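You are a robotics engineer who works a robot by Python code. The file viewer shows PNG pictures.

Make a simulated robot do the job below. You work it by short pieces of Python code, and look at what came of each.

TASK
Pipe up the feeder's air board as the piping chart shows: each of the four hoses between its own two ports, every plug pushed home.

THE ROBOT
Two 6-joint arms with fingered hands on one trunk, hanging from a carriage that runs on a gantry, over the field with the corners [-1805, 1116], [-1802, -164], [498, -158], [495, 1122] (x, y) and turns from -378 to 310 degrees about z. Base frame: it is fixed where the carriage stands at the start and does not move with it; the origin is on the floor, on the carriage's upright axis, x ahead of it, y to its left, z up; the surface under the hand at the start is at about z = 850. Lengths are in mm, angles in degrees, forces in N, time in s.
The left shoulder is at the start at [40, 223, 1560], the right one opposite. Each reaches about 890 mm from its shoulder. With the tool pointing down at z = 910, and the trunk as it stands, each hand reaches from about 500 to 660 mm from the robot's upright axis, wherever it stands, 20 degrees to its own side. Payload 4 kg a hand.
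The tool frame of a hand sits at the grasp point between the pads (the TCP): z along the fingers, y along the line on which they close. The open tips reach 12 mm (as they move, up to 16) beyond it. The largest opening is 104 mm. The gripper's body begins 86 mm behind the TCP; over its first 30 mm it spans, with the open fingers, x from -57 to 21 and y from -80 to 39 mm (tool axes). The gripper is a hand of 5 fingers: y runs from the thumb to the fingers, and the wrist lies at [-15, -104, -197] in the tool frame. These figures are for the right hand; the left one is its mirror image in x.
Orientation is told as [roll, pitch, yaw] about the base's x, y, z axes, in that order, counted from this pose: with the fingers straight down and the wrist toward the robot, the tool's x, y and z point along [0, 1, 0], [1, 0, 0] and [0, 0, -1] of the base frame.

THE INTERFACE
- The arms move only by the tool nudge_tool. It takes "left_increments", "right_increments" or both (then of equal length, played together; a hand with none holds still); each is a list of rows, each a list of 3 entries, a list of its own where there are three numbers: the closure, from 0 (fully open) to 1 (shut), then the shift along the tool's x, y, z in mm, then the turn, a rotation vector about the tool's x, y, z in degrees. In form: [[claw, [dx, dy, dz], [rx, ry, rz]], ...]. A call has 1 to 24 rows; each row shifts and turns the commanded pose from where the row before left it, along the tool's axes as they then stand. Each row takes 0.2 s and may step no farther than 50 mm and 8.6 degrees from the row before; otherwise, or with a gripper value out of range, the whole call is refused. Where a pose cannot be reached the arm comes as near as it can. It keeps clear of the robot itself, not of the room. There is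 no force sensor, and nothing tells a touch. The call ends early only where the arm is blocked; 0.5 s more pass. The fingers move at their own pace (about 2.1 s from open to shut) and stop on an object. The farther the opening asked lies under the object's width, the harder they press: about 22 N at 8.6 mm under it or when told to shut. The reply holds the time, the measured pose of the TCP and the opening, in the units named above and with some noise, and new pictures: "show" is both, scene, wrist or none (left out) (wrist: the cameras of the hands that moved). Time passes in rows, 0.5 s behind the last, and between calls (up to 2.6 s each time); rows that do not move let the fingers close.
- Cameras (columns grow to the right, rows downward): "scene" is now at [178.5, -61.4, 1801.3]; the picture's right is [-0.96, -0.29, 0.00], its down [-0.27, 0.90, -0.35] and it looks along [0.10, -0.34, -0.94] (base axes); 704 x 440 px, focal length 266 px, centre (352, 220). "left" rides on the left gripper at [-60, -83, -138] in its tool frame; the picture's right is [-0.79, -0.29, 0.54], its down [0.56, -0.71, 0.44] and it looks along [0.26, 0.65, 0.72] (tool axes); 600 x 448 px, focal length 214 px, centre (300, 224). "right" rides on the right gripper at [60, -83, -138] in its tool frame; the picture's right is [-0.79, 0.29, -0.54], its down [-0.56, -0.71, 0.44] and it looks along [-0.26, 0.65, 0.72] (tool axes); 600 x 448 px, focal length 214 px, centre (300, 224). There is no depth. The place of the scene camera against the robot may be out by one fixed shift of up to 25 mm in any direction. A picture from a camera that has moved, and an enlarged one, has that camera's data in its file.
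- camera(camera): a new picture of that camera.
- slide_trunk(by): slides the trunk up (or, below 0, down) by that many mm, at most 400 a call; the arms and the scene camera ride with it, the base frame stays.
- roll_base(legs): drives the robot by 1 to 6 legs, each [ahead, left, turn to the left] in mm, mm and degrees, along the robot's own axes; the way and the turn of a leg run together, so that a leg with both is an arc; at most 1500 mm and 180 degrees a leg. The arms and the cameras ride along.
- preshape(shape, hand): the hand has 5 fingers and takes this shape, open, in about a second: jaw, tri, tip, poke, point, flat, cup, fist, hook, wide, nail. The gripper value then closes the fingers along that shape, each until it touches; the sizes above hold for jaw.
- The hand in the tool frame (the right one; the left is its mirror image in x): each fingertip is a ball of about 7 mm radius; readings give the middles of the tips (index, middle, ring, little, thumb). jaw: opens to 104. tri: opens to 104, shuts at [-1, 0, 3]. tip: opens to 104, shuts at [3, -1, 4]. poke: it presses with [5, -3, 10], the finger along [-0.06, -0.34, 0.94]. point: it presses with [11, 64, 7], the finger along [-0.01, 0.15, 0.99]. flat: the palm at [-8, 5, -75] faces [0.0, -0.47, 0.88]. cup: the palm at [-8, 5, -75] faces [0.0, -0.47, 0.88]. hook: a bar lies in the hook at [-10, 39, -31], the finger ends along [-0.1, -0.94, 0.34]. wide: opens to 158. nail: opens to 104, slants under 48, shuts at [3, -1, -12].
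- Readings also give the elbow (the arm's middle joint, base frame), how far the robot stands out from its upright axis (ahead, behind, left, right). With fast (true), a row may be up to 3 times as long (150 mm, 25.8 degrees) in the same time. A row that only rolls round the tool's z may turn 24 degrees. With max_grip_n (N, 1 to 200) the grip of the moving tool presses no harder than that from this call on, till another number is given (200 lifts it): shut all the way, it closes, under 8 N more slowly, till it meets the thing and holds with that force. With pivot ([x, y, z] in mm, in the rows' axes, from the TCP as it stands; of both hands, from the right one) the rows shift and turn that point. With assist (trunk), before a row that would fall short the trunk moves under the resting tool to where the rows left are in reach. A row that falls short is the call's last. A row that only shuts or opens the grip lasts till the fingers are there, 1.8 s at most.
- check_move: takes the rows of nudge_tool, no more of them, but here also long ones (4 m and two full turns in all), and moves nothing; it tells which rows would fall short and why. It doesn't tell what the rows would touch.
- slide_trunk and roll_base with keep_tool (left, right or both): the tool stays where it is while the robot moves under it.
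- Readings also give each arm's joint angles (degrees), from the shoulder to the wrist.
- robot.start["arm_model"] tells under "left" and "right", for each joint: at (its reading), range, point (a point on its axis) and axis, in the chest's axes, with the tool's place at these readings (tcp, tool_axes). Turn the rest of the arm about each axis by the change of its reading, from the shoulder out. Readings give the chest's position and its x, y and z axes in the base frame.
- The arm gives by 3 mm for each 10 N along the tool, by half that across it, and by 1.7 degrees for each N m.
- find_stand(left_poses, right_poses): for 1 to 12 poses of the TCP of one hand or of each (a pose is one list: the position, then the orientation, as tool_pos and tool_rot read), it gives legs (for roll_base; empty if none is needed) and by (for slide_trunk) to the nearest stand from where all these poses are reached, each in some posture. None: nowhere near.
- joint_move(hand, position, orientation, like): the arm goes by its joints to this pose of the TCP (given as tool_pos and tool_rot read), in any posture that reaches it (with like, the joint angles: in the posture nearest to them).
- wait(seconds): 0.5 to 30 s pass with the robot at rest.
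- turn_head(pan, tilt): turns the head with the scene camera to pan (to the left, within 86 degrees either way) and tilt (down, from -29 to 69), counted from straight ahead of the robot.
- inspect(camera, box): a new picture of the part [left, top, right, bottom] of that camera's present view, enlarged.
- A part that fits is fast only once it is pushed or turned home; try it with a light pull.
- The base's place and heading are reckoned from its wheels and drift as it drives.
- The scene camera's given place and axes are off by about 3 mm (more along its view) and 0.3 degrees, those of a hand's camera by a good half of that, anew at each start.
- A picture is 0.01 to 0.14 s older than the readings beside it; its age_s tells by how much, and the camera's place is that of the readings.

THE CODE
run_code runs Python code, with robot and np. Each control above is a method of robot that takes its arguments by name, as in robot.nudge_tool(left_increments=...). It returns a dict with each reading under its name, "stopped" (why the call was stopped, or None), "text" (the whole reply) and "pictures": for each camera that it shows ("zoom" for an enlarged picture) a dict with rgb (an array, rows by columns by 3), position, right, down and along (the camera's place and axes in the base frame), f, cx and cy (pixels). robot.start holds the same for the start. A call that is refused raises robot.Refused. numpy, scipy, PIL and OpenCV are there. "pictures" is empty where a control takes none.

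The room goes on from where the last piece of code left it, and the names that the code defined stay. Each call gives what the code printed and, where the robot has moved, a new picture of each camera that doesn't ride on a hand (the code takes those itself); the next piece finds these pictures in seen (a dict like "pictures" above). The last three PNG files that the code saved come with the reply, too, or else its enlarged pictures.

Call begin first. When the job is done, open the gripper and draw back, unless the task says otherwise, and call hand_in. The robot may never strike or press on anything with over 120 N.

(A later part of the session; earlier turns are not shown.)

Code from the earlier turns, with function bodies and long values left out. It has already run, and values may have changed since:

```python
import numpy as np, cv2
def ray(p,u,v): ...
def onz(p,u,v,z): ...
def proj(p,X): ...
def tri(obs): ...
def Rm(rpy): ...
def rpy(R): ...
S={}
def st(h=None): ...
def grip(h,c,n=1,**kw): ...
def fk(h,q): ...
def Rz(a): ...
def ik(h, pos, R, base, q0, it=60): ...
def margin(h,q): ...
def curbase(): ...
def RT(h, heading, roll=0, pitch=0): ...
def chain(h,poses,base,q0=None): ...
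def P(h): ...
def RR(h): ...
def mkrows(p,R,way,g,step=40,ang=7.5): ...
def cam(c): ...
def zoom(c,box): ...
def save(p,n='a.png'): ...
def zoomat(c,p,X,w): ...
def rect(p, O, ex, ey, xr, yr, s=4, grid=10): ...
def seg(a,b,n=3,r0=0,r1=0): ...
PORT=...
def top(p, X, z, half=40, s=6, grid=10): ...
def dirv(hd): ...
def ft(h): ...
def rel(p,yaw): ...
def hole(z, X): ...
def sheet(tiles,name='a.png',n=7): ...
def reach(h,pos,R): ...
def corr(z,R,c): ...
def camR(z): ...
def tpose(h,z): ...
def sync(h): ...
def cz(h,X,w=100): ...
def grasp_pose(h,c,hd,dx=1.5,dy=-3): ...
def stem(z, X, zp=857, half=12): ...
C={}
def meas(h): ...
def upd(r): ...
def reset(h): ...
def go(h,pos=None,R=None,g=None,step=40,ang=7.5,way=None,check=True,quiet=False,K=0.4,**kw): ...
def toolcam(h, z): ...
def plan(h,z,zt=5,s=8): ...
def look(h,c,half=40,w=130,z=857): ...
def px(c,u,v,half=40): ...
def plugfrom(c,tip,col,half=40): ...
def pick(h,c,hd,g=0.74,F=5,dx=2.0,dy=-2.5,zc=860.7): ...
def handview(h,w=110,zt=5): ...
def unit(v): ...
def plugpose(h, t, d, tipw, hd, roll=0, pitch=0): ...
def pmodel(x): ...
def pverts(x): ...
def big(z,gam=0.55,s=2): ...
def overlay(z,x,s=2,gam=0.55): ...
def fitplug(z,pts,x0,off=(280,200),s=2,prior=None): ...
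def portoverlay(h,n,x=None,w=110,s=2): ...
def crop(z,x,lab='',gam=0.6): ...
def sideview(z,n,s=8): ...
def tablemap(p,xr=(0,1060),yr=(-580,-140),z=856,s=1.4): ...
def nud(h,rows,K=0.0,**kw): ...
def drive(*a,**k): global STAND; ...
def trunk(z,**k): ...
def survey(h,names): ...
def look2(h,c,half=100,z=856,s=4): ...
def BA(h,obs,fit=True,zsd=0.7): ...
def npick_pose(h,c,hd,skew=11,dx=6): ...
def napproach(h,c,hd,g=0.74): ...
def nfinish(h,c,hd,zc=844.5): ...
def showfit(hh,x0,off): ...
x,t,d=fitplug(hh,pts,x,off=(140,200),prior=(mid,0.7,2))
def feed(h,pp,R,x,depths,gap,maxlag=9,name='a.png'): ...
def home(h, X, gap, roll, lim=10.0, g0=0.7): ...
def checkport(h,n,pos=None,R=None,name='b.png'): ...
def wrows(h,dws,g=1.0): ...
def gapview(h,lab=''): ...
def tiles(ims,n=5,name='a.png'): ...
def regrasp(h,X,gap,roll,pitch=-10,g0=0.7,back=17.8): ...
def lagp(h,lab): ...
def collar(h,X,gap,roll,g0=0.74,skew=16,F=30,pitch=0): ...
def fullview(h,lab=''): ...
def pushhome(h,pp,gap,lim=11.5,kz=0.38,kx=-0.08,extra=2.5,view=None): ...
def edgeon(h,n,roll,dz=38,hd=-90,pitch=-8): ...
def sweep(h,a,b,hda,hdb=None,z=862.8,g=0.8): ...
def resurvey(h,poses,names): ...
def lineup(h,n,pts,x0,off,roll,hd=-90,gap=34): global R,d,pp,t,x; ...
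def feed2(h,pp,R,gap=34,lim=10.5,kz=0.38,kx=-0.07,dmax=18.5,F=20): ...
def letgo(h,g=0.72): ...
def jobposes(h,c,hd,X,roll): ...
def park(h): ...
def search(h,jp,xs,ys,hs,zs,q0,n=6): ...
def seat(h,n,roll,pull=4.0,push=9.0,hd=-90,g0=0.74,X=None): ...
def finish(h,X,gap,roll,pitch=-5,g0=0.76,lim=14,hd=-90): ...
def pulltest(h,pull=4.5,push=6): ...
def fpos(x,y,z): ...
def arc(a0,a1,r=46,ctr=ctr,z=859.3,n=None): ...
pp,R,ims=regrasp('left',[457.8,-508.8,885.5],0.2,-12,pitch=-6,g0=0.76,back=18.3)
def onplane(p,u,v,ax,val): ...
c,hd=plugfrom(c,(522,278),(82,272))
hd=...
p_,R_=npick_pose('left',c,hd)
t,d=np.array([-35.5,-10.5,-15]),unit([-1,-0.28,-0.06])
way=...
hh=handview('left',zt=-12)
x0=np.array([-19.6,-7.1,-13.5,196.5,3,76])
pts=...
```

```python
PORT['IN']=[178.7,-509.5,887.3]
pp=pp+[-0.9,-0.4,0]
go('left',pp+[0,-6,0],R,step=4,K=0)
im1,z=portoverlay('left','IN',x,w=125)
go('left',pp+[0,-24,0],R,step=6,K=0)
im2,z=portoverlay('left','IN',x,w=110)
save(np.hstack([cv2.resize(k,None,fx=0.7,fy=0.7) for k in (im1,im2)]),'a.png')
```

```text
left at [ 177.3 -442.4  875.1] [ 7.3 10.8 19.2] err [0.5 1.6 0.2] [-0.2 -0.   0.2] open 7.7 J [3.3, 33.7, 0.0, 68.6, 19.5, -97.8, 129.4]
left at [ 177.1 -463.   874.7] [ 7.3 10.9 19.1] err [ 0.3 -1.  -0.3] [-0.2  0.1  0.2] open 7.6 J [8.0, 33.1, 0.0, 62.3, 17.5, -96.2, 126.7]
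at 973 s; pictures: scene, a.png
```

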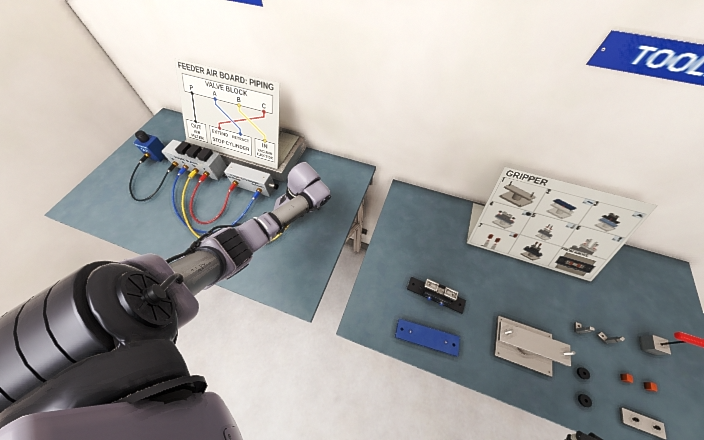

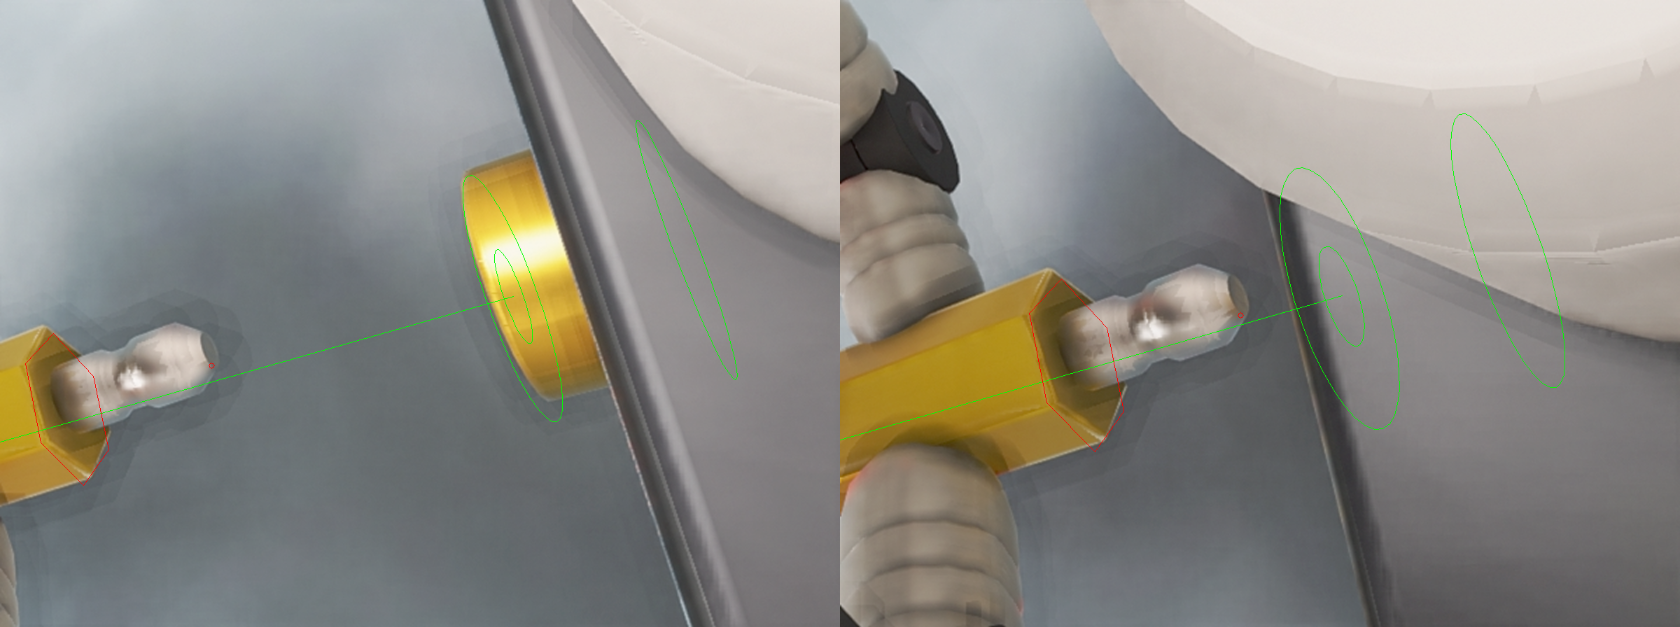

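```python
grip('left',1.0,n=4,max_grip_n=16)
print(S['left_opening'],ft('left'))
hh=handview('left',zt=-12); x0=x.copy(); save(showfit(hh,x0,(140,200)),'a.png')
```

```text
8.4 [[-7.1, 9.6, -12.1], [9.2, -2.7, -58.3], [0.6, -12.4, -12.9]]
at 975 s; pictures: scene, a.png
```

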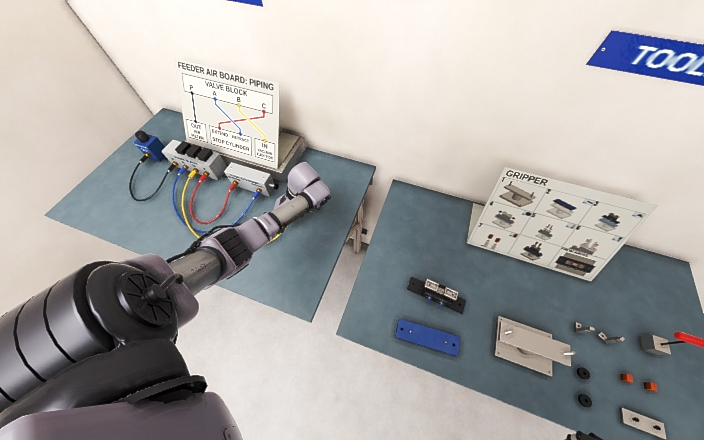

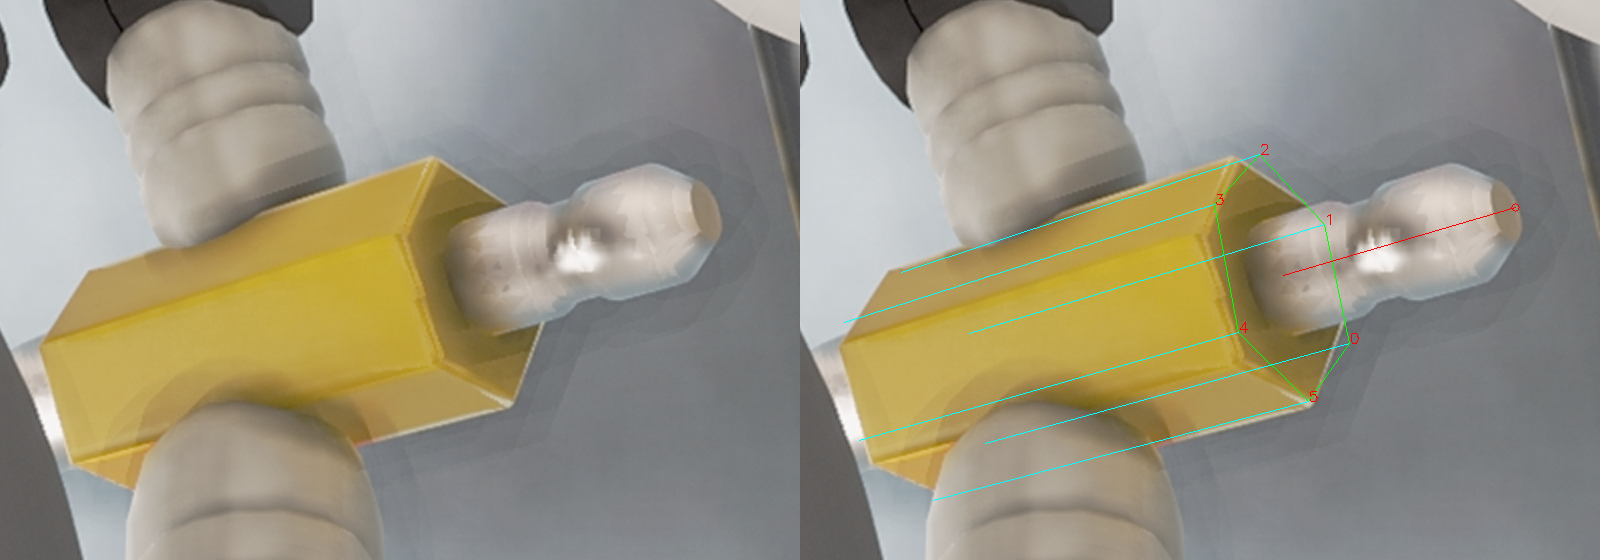

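```python
pts=dict(F2=(434,155),F3=(401,234),F4=(440,366),F5=(512,406),F0=(543,324),T=(706,210),B2=(91,270),B3=(40,346),B4=(73,463))
mid=(np.array(S['left_fingertips'][0])+S['left_fingertips'][4])/2
x,t,d=fitplug(hh,pts,x0,off=(140,200),prior=(mid,0.7,2))
save(showfit(hh,x,(140,200)),'a.png')
p_,R_=plugpose('left',t,d,np.array(PORT['IN'])+[0,-19,0],-90,-12)
print('camera at the end',p_+R_@np.array([-60,-83,-138]),'tcp',p_,rpy(R_))
```

```text
fit [-18.97  -7.57 -15.01 200.11   6.19  87.01] sd [0.23 0.39 0.63 0.27 0.45 0.59] rms 1.0 tip [-34.19 -13.14 -16.76] dir [-0.934 -0.342 -0.108]
camera at the end [ 149.584 -589.54  1012.484] tcp [ 176.389 -490.287  874.776] [10.328 10.179 20.319]
at 975 s; pictures: a.png
```

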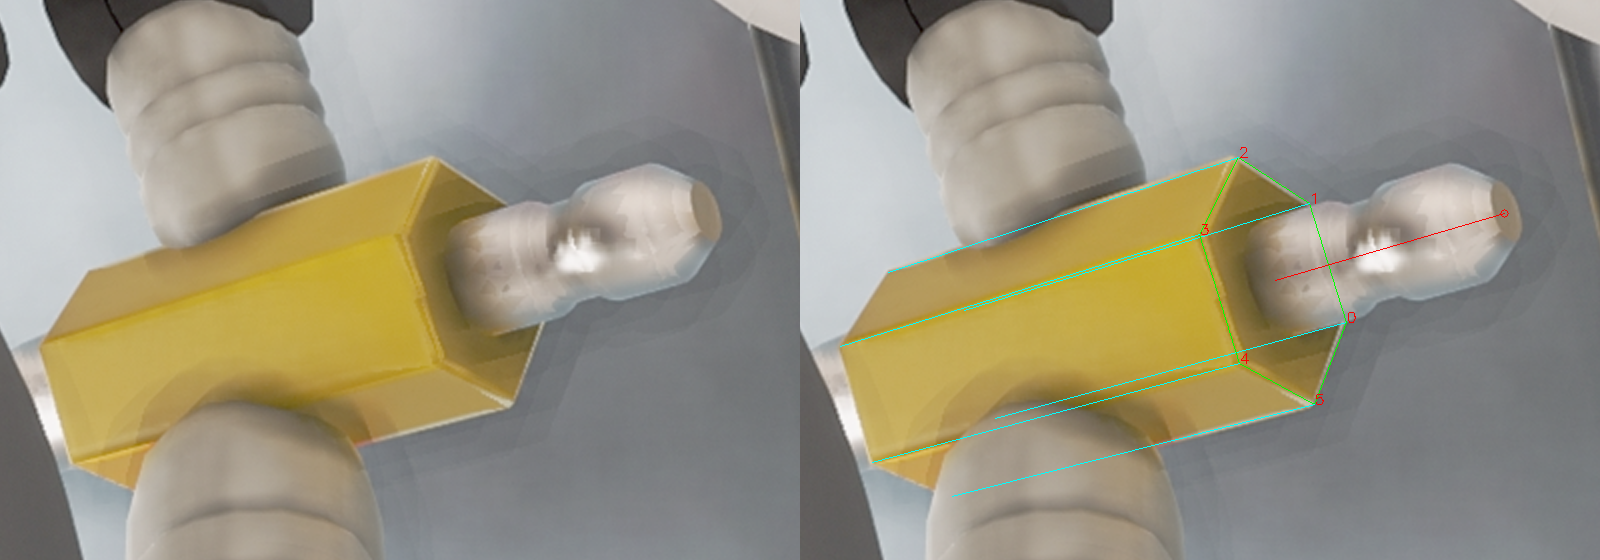

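```python
PORT['IN']=[179.1,-509.3,887.3]
go('left',C['left'][0]+[0,12,0],step=5,K=0,quiet=True)
pp,R=plugpose('left',t,d,np.array(PORT['IN'])+[0,34,0],-90,-12)
go('left',pp+[0,4,0],R,step=6,ang=2,quiet=True);go('left',pp+[0,2,0],R,step=6,ang=2,quiet=True);go('left',pp,R,step=6)
im,z=portoverlay('left','IN',x,w=135);save(im,'a.png')
```

```text
left at [ 177.7 -436.8  874.4] [10.3 10.  20.5] err [ 0.9  0.3 -0.4] [ 0.  -0.2  0.2] open 8.4 J [4.6, 33.5, 0.0, 66.6, 20.3, -99.9, 128.3]
at 978 s; pictures: scene, a.png
```

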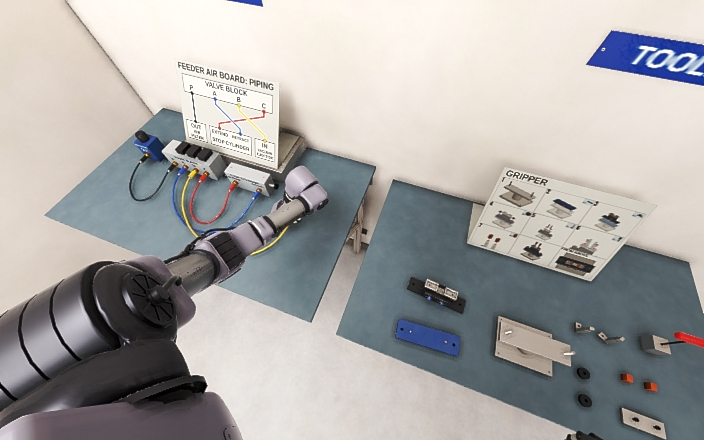

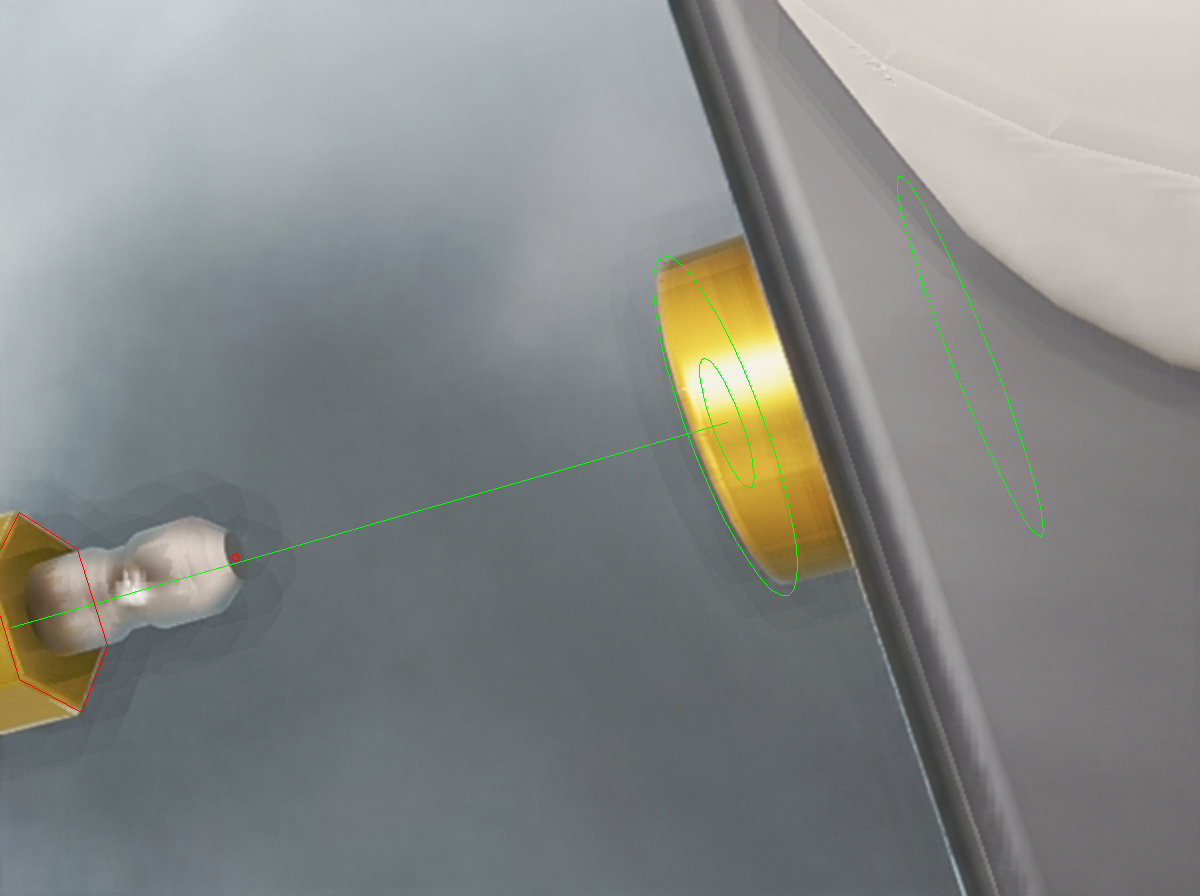

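```python
feed2('left',pp+[-0.2,0,0],R,lim=6.5,dmax=12)
```

```text
-2 depth -2.5 lag 0.5  dx -0.4 dz -0.9 8.4
0 depth 0.3 lag -0.3  dx -0.5 dz -0.4 8.4
2 depth 2.5 lag -0.5  dx 0.1 dz 0.2 8.4
4 depth 3.1 lag 0.9  dx 0.4 dz -1.2 8.4
6 depth 4.5 lag 1.5  dx 0.1 dz -1.4 8.4
8 depth 4.8 lag 3.2  dx 0.0 dz -0.2 8.0
10 depth 8.9 lag 1.1  dx -0.4 dz -0.1 7.9
12 depth 10.0 lag 2.0  dx 0.0 dz -0.8 7.7
14 depth 10.8 lag 3.2  dx 0.7 dz 0.3 7.7
16 depth 11.6 lag 4.4  dx -0.9 dz 0.8 7.6
18 depth 12.4 lag 5.6  dx -0.1 dz -1.5 7.5
relaxed [ -0.6 -11.3  -0.7]
at 987 s; pictures: scene, a.png
```

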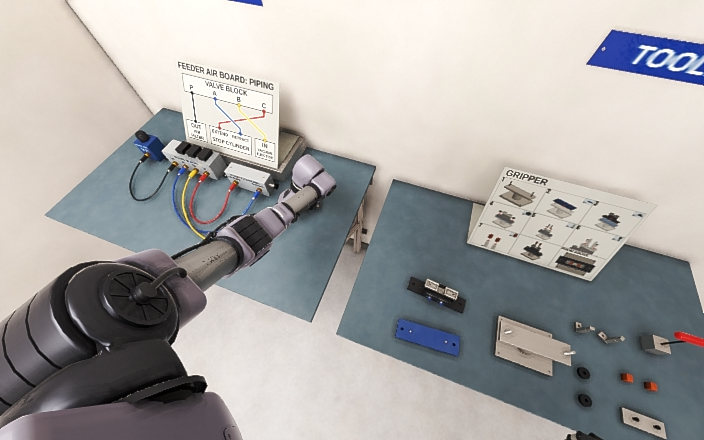

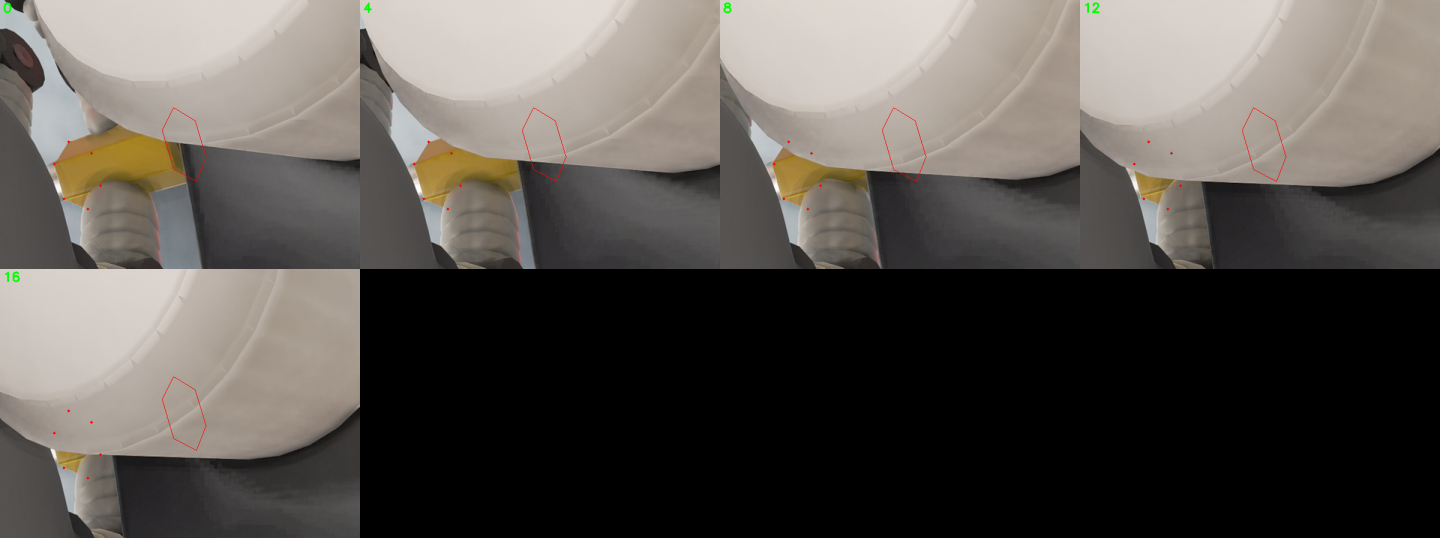

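```python
grip('left',0.76,n=4)
p_,R_=C['left']
go('left',p_+[0,6,2],R_,step=3,K=0,quiet=True)
go('left',p_+[0,18,0]-R_[:,2]*38,R_,step=8,quiet=True)
save(edgeon('left','IN',-12),'a.png')
```

```text
camera [ 130.3 -507.8 1082.6]
at 993 s; pictures: scene, a.png
```

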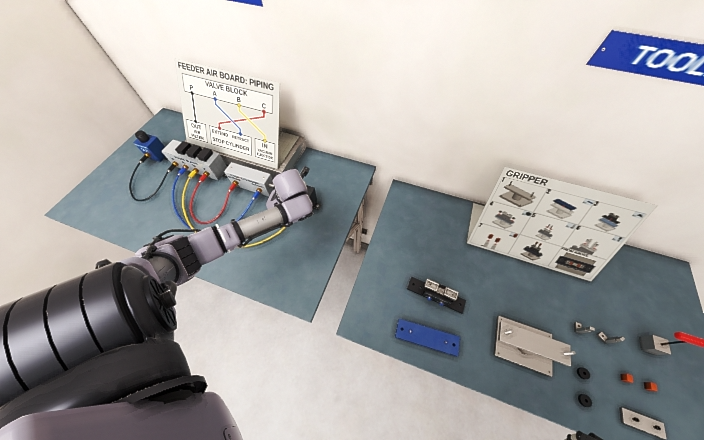

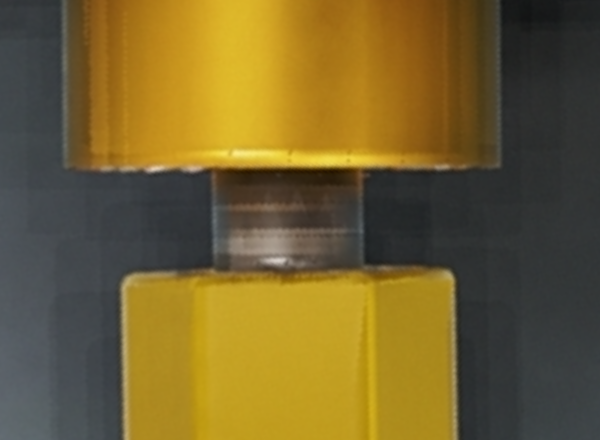

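```python
pp,R,ims=regrasp('left',[179.2,-509.0,885.8],5.0,-12,pitch=-6,g0=0.76,back=18.3)
save(np.hstack(ims),'a.png')
```

```text
reach [  1.  34.   0.  71.  10. -82. 121.] 0.0
left at [ 180.7 -486.1  887.2] [-5.7 12.1 -0.2] err [-0.1 -0.6 -0.3] [ 0.3  0.1 -0.3] open 24.9 J [-3.0, 35.2, 0.0, 75.7, 11.8, -83.0, 123.0]
8.4 [[-6.2, 10.1, 3.7], [9.9, 8.5, 3.2], [-0.2, -13.7, 2.1]] [-0.5 -0.7 -0.3]
at 1001 s; pictures: scene, a.png
```

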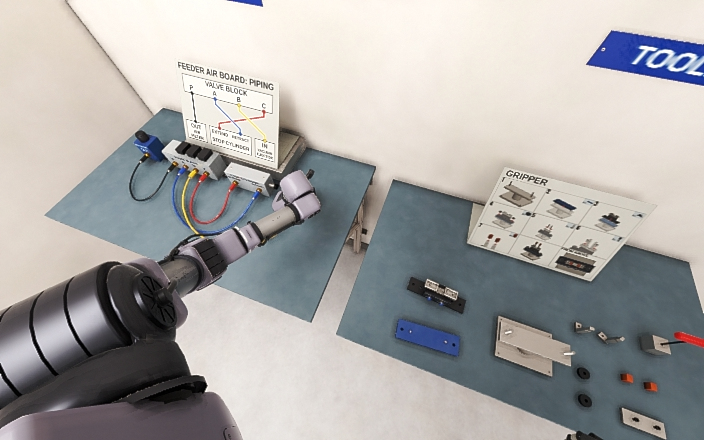

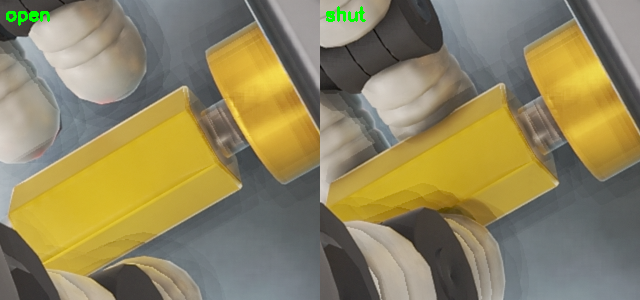

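```python
pushhome('left',pp,5.0,lim=13,kx=-0.04,extra=2,view=gapview)
```

```text
1.5 lag 1.2 moved [ 0.4 -0.3  0.5] 8.4
3.0 lag 3.3 moved [1.3 0.3 1.1] 8.4
4.5 lag 4.4 moved [ 1.8 -0.1  0.4] 8.1
6.0 lag 5.7 moved [ 2.  -0.3  0.6] 8.1
7.5 lag 6.2 moved [ 2.9 -1.3  0.9] 8.1
9.0 lag 6.8 moved [ 3.3 -2.2  0.3] 8.0
10.5 lag 7.1 moved [ 1.3 -3.4  1.1] 7.5
12.0 lag 6.8 moved [ 2.2 -5.2 -0.2] 7.4
13.5 lag 6.9 moved [ 1.3 -6.6  1. ] 7.4
15.0 lag 8.3 moved [ 1.2 -6.7  0.6] 7.5
16.5 lag 10.2 moved [ 1.2 -6.3  0.6] 7.4
18.0 lag 9.2 moved [ 1.5 -8.8  0.5] 7.4
relaxed [ 1.1 -7.4  0.8]
at 1008 s; pictures: scene, a.png
```

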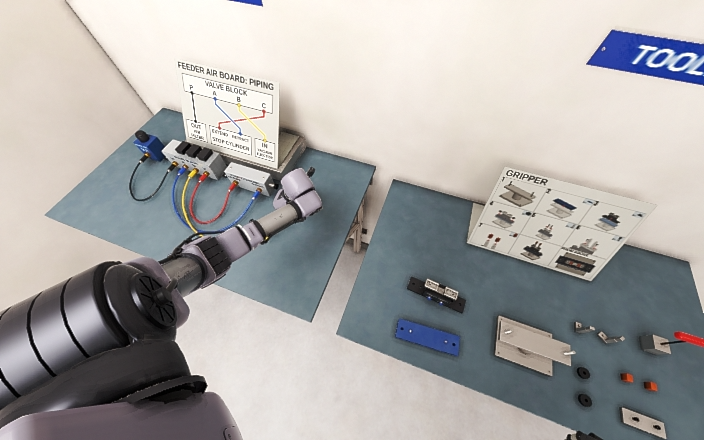

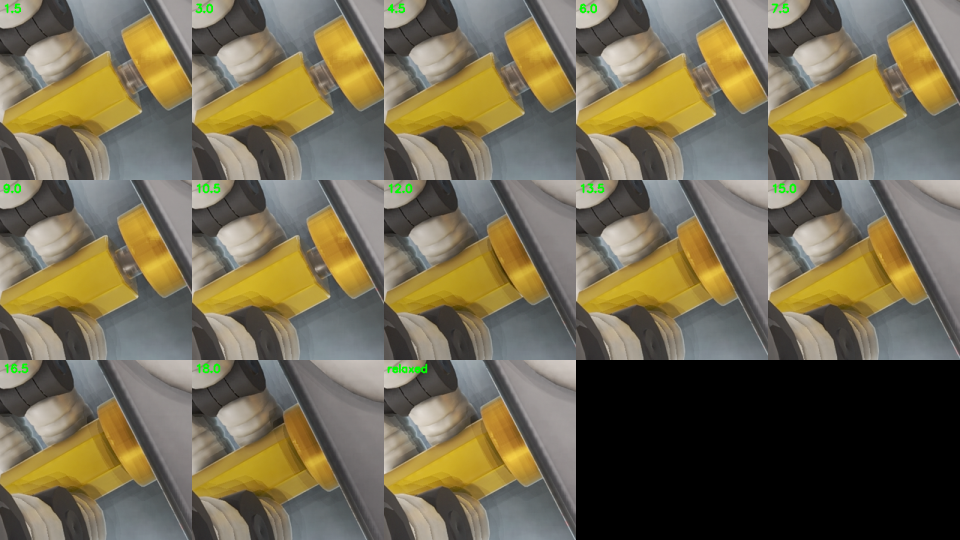

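```python
pulltest('left')
letgo('left',0.76)
save(edgeon('left','IN',-12),'a.png')
```

```text
pull -4.5 moved [-0.5  0.8  0.2]
neutral 0 moved [-0.   0.4  0.2]
push 6 moved [ 0.5 -0.1  0.1]
end 1.0 moved [ 0.   0.4 -0.3]
camera [ 131.4 -508.2 1083.8]
at 1016 s; pictures: scene, a.png
```

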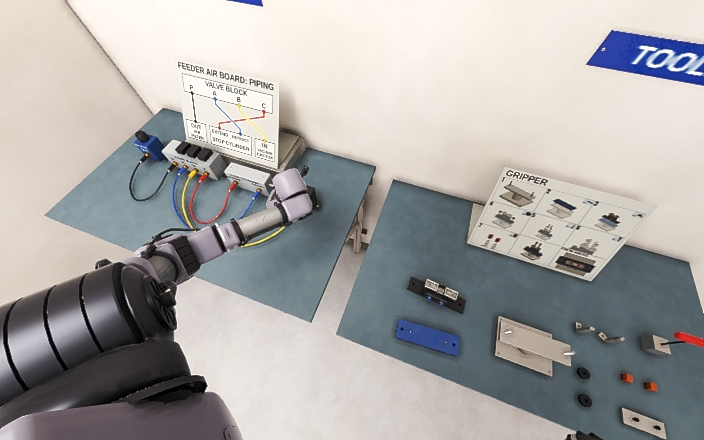

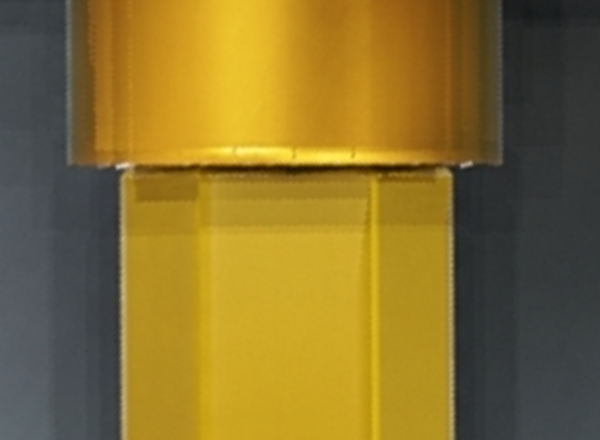

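```python
EG={}
def lab(im,s):
    im=cv2.resize(im,None,fx=0.6,fy=0.6,interpolation=cv2.INTER_AREA).copy();cv2.putText(im,s,(4,22),0,0.8,(0,255,0),2);return im
EG['IN']=lab(edgeon('left','IN',-12,dz=50),'IN')
for n in ['RET','EXT','C','B','A']:
    drive(PORT[n][0]-312,137,-124)
    EG[n]=lab(edgeon('left',n,-12,dz=50),n)
tiles(list(EG.values()),3)
```

```text
camera [ 128.9 -509.3 1094.9]
left [351.6, -470.3, 936.6] [-8.1, 11.8, -0.1] open 26.0 J [-12.2, 42.1, 0.0, 92.1, 17.5, -89.4, 131.7] elb [403.3, -138.7, 1202.0]
right [-427.7, -88.9, 1073.8] [0.2, 0.2, -105.0] open 24.8 J [1.8, 7.7, 0.0, 125.4, 18.0, -90.9, -11.0] elb [-227.3, 220.4, 1116.7]
base [42.3, 132.3, -124.7] chest [40.5, 133.8, 1457.9] t 1018.2
camera [ 304.2 -509.5 1094.7]
left [455.9, -467.6, 936.7] [-8.1, 11.8, -0.1] open 25.9 J [-12.9, 42.5, 0.0, 92.6, 17.9, -89.2, 132.1] elb [509.9, -135.8, 1203.0]
right [-325.0, -88.1, 1074.4] [0.2, 0.2, -105.0] open 24.8 J [1.8, 7.7, 0.0, 125.4, 18.0, -90.9, -11.0] elb [-121.9, 219.0, 1118.1]
base [141.2, 134.1, -124.3] chest [142.5, 134.2, 1459.1] t 1020.2
camera [ 407.7 -507.9 1096.5]
left [593.5, -466.7, 938.1] [-8.1, 11.8, -0.1] open 25.9 J [-12.9, 42.7, 0.0, 92.6, 18.1, -89.1, 132.2] elb [645.8, -131.6, 1206.6]
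right [-189.2, -86.5, 1074.7] [0.2, 0.2, -105.0] open 24.8 J [1.8, 7.7, 0.0, 125.4, 18.0, -90.9, -11.0] elb [12.6, 220.2, 1116.2]
base [278.2, 140.2, -124.6] chest [280.1, 136.1, 1457.3] t 1022.2
camera [ 538.3 -510.  1094.4]
left [638.4, -467.9, 937.7] [-8.1, 11.8, -0.1] open 25.9 J [-11.9, 41.8, 0.0, 92.0, 17.3, -89.6, 131.5] elb [691.2, -132.2, 1201.0]
right [-140.8, -86.0, 1074.2] [0.2, 0.2, -105.0] open 24.8 J [1.8, 7.7, 0.0, 125.4, 18.0, -90.9, -11.0] elb [60.4, 224.9, 1118.2]
base [326.1, 137.5, -124.4] chest [327.5, 137.1, 1457.9] t 1024.0
camera [ 588.5 -508.3 1095.9]
left [689.9, -467.3, 936.7] [-8.1, 11.8, -0.1] open 25.9 J [-12.0, 41.9, 0.0, 91.8, 17.4, -89.3, 131.5] elb [740.5, -131.8, 1201.4]
right [-91.3, -84.5, 1073.7] [0.2, 0.2, -105.0] open 24.8 J [1.8, 7.7, 0.0, 125.4, 18.0, -90.9, -11.0] elb [109.9, 224.0, 1116.8]
base [380.9, 136.9, -124.6] chest [378.5, 137.2, 1457.4] t 1025.6
camera [ 640.2 -508.5 1093.8]
at 1026 s; pictures: scene, a.png
```

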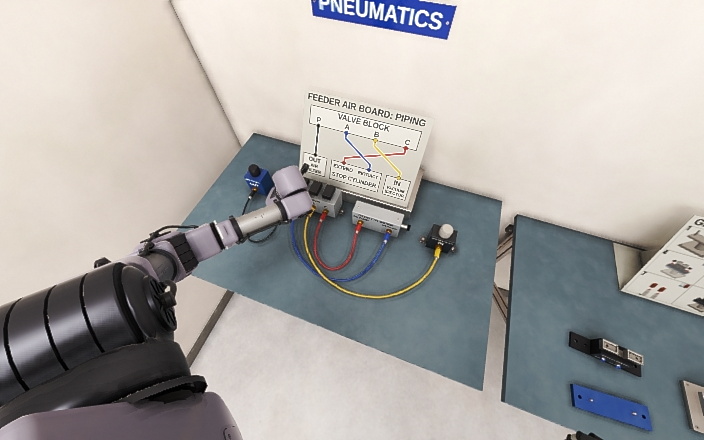

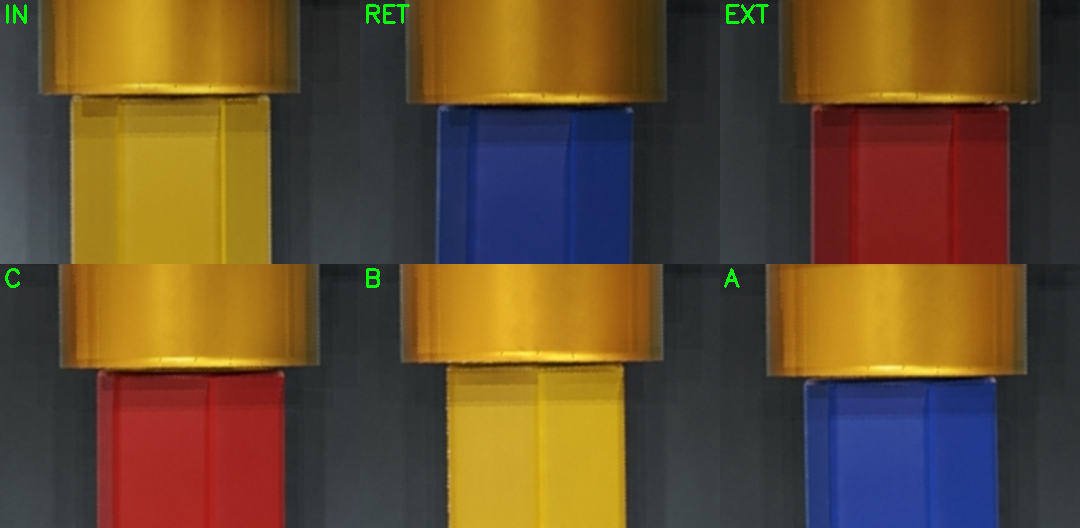

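```python
pp,R,ims=regrasp('left',[689.6,-508.5,885.8],0.2,-9,pitch=-6,g0=0.77,back=18.3)
save(np.hstack(ims),'a.png')
```

```text
reach [  2.  33.   0.  70.   6. -83. 121.] 0.0
left at [ 689.7 -489.7  888.7] [-6.   9.   0.1] err [-1.4  0.   1.1] [ 0.  -0.   0.1] open 24.6 J [-0.5, 33.2, 0.0, 73.3, 6.8, -84.4, 122.5]
8.3 [[-5.6, 8.8, 4.8], [10.7, 7.9, 3.4], [-0.5, -15.2, 1.9]] [-0.9 -0.2  0.2]
at 1032 s; pictures: scene, a.png
```

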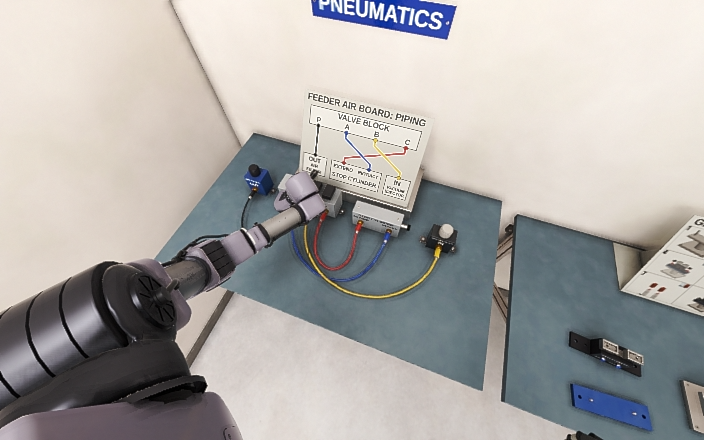

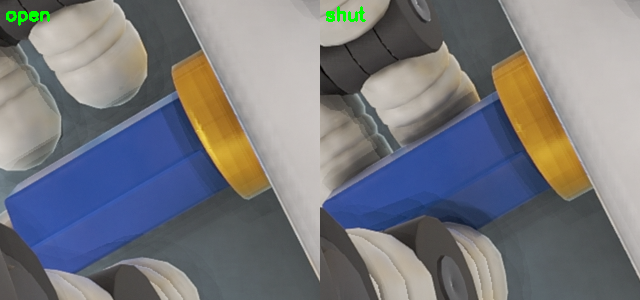

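```python
pulltest('left')
letgo('left',0.77)
E2=[lab(edgeon('left','A',-12,dz=50),'A')]
drive(430,137,-124);E2.append(lab(edgeon('left','P',-12,dz=50),'P'))
drive(485,150,-120);E2.append(lab(edgeon('left','OUT',-8,dz=50),'OUT'))
tiles(E2,3)
```

```text
pull -4.5 moved [ 0.4  0.3 -0.1]
neutral 0 moved [0.4 0.8 0.1]
push 6 moved [ 1.5 -0.5 -0.7]
end 1.0 moved [1.4 0.8 0.4]
camera [ 640.4 -507.8 1094.5]
left [739.2, -467.2, 935.6] [-8.1, 11.9, -0.3] open 22.9 J [-12.1, 42.0, 0.0, 91.8, 17.5, -89.0, 131.4] elb [790.0, -133.0, 1201.4]
right [-41.6, -85.9, 1075.0] [0.2, 0.2, -105.0] open 24.8 J [1.8, 7.7, 0.0, 125.4, 18.0, -90.9, -11.0] elb [161.3, 221.3, 1116.4]
base [430.5, 139.8, -124.5] chest [426.8, 138.2, 1459.2] t 1040.7
camera [ 688.5 -509.8 1094.3]
left [840.0, -432.7, 938.5] [-8.1, 12.0, 4.3] open 22.9 J [-11.9, 42.1, 0.0, 91.7, 17.6, -89.1, 131.3] elb [866.9, -93.0, 1202.2]
right [32.1, -111.5, 1074.7] [0.1, 0.2, -100.5] open 24.8 J [1.8, 7.7, 0.0, 125.4, 18.0, -90.9, -11.0] elb [205.9, 212.3, 1116.5]
base [482.3, 149.0, -119.8] chest [482.4, 147.1, 1458.2] t 1042.9
camera [ 819.1 -507.7 1089.7]
at 1044 s; pictures: scene, a.png
```

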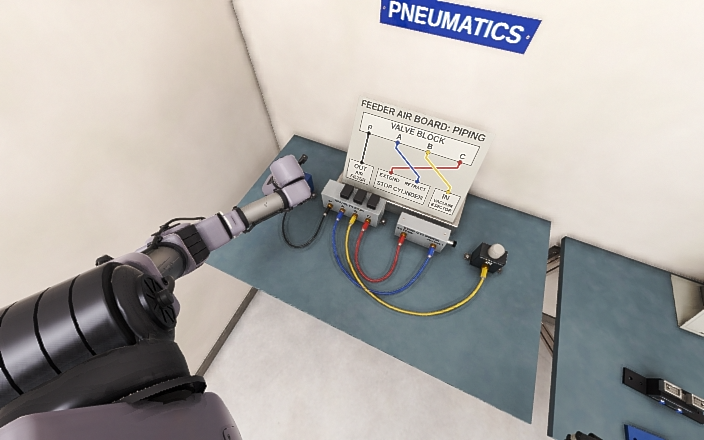

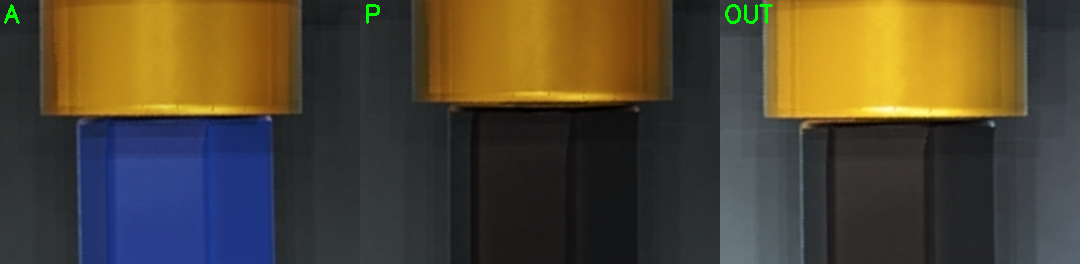

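```python
go('left',[840,-420,990],RT('left',-110,0),step=20)
drive(420,320,-120)
trunk(1500)
park('left')
drive(420,320,-90)
grip('left',0.0,n=1);grip('right',0.0,n=1)
upd(robot.turn_head(pan=8,tilt=52))
upd(robot.wait(seconds=3))
v=cam('scene')
z1=zoomat('scene',v,[530,-480,930],330)
save(z1['rgb'],'a.png')
z2=zoomat('scene',cam('scene'),[620,-680,1020],190)
save(z2['rgb'],'b.png')
print(meas('left')[0],S['left_opening'],meas('right')[0],S['right_opening'])
```

```text
left at [ 839.4 -419.7  990.2] [ -0.3   0.  -19.8] err [-0.6  0.3  0.2] [-0.3  0.1  0.2] open 22.9 J [-16.4, 44.3, 0.0, 102.4, 7.5, -95.0, 109.7]
left [778.3, -251.2, 990.7] [-0.3, 0.1, -19.8] open 22.9 J [-16.3, 44.4, 0.0, 102.4, 7.8, -95.1, 109.7] elb [825.3, 84.5, 1212.4]
right [-30.3, 58.7, 1074.7] [0.0, 0.2, -100.6] open 24.8 J [1.8, 7.7, 0.0, 125.4, 18.0, -90.9, -11.0] elb [148.7, 380.8, 1116.4]
base [423.1, 315.9, -120.1] chest [419.5, 316.7, 1458.5] t 1047.0
chest [420.1, 318.9, 1498.7]
left [680.0, -81.2, 1098.9] [0.1, -0.3, -89.8] open 22.9 J [-8.3, -4.3, 0.0, 131.3, -3.1, -85.6, -2.7] elb [616.7, 295.5, 1152.4]
right [160.4, -131.6, 1115.1] [0.0, 0.4, -70.4] open 24.8 J [1.8, 7.7, 0.0, 125.4, 18.0, -91.0, -11.0] elb [151.4, 239.1, 1157.8]
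base [421.8, 321.3, -89.8] chest [420.0, 319.0, 1498.7] t 1053.3
[ 680.712  -81.339 1098.95 ] 97.3 [ 160.808 -132.553 1115.411] 97.8
at 1066 s; pictures: scene, a.png, b.png
```

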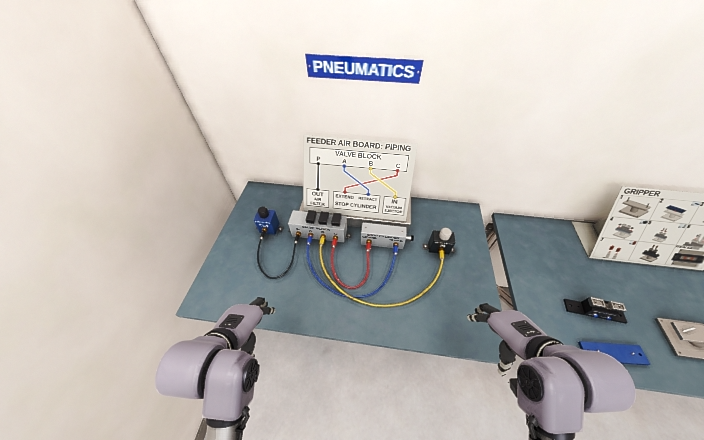

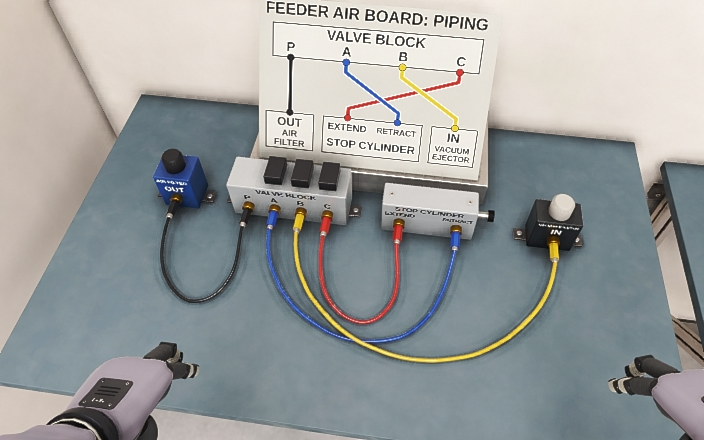

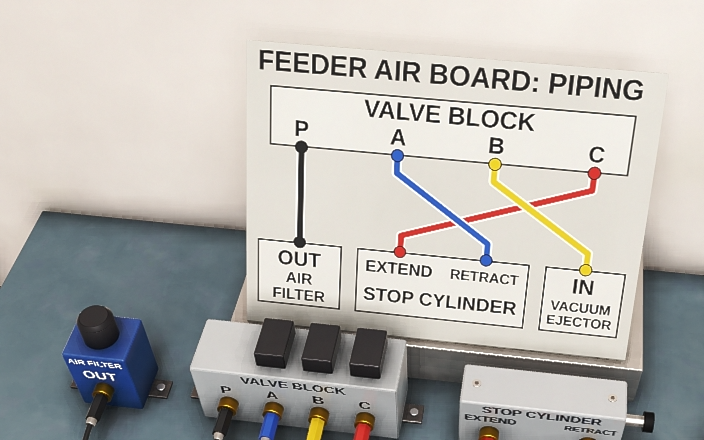

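Request:
hand_in()

```text
Handed in.
```

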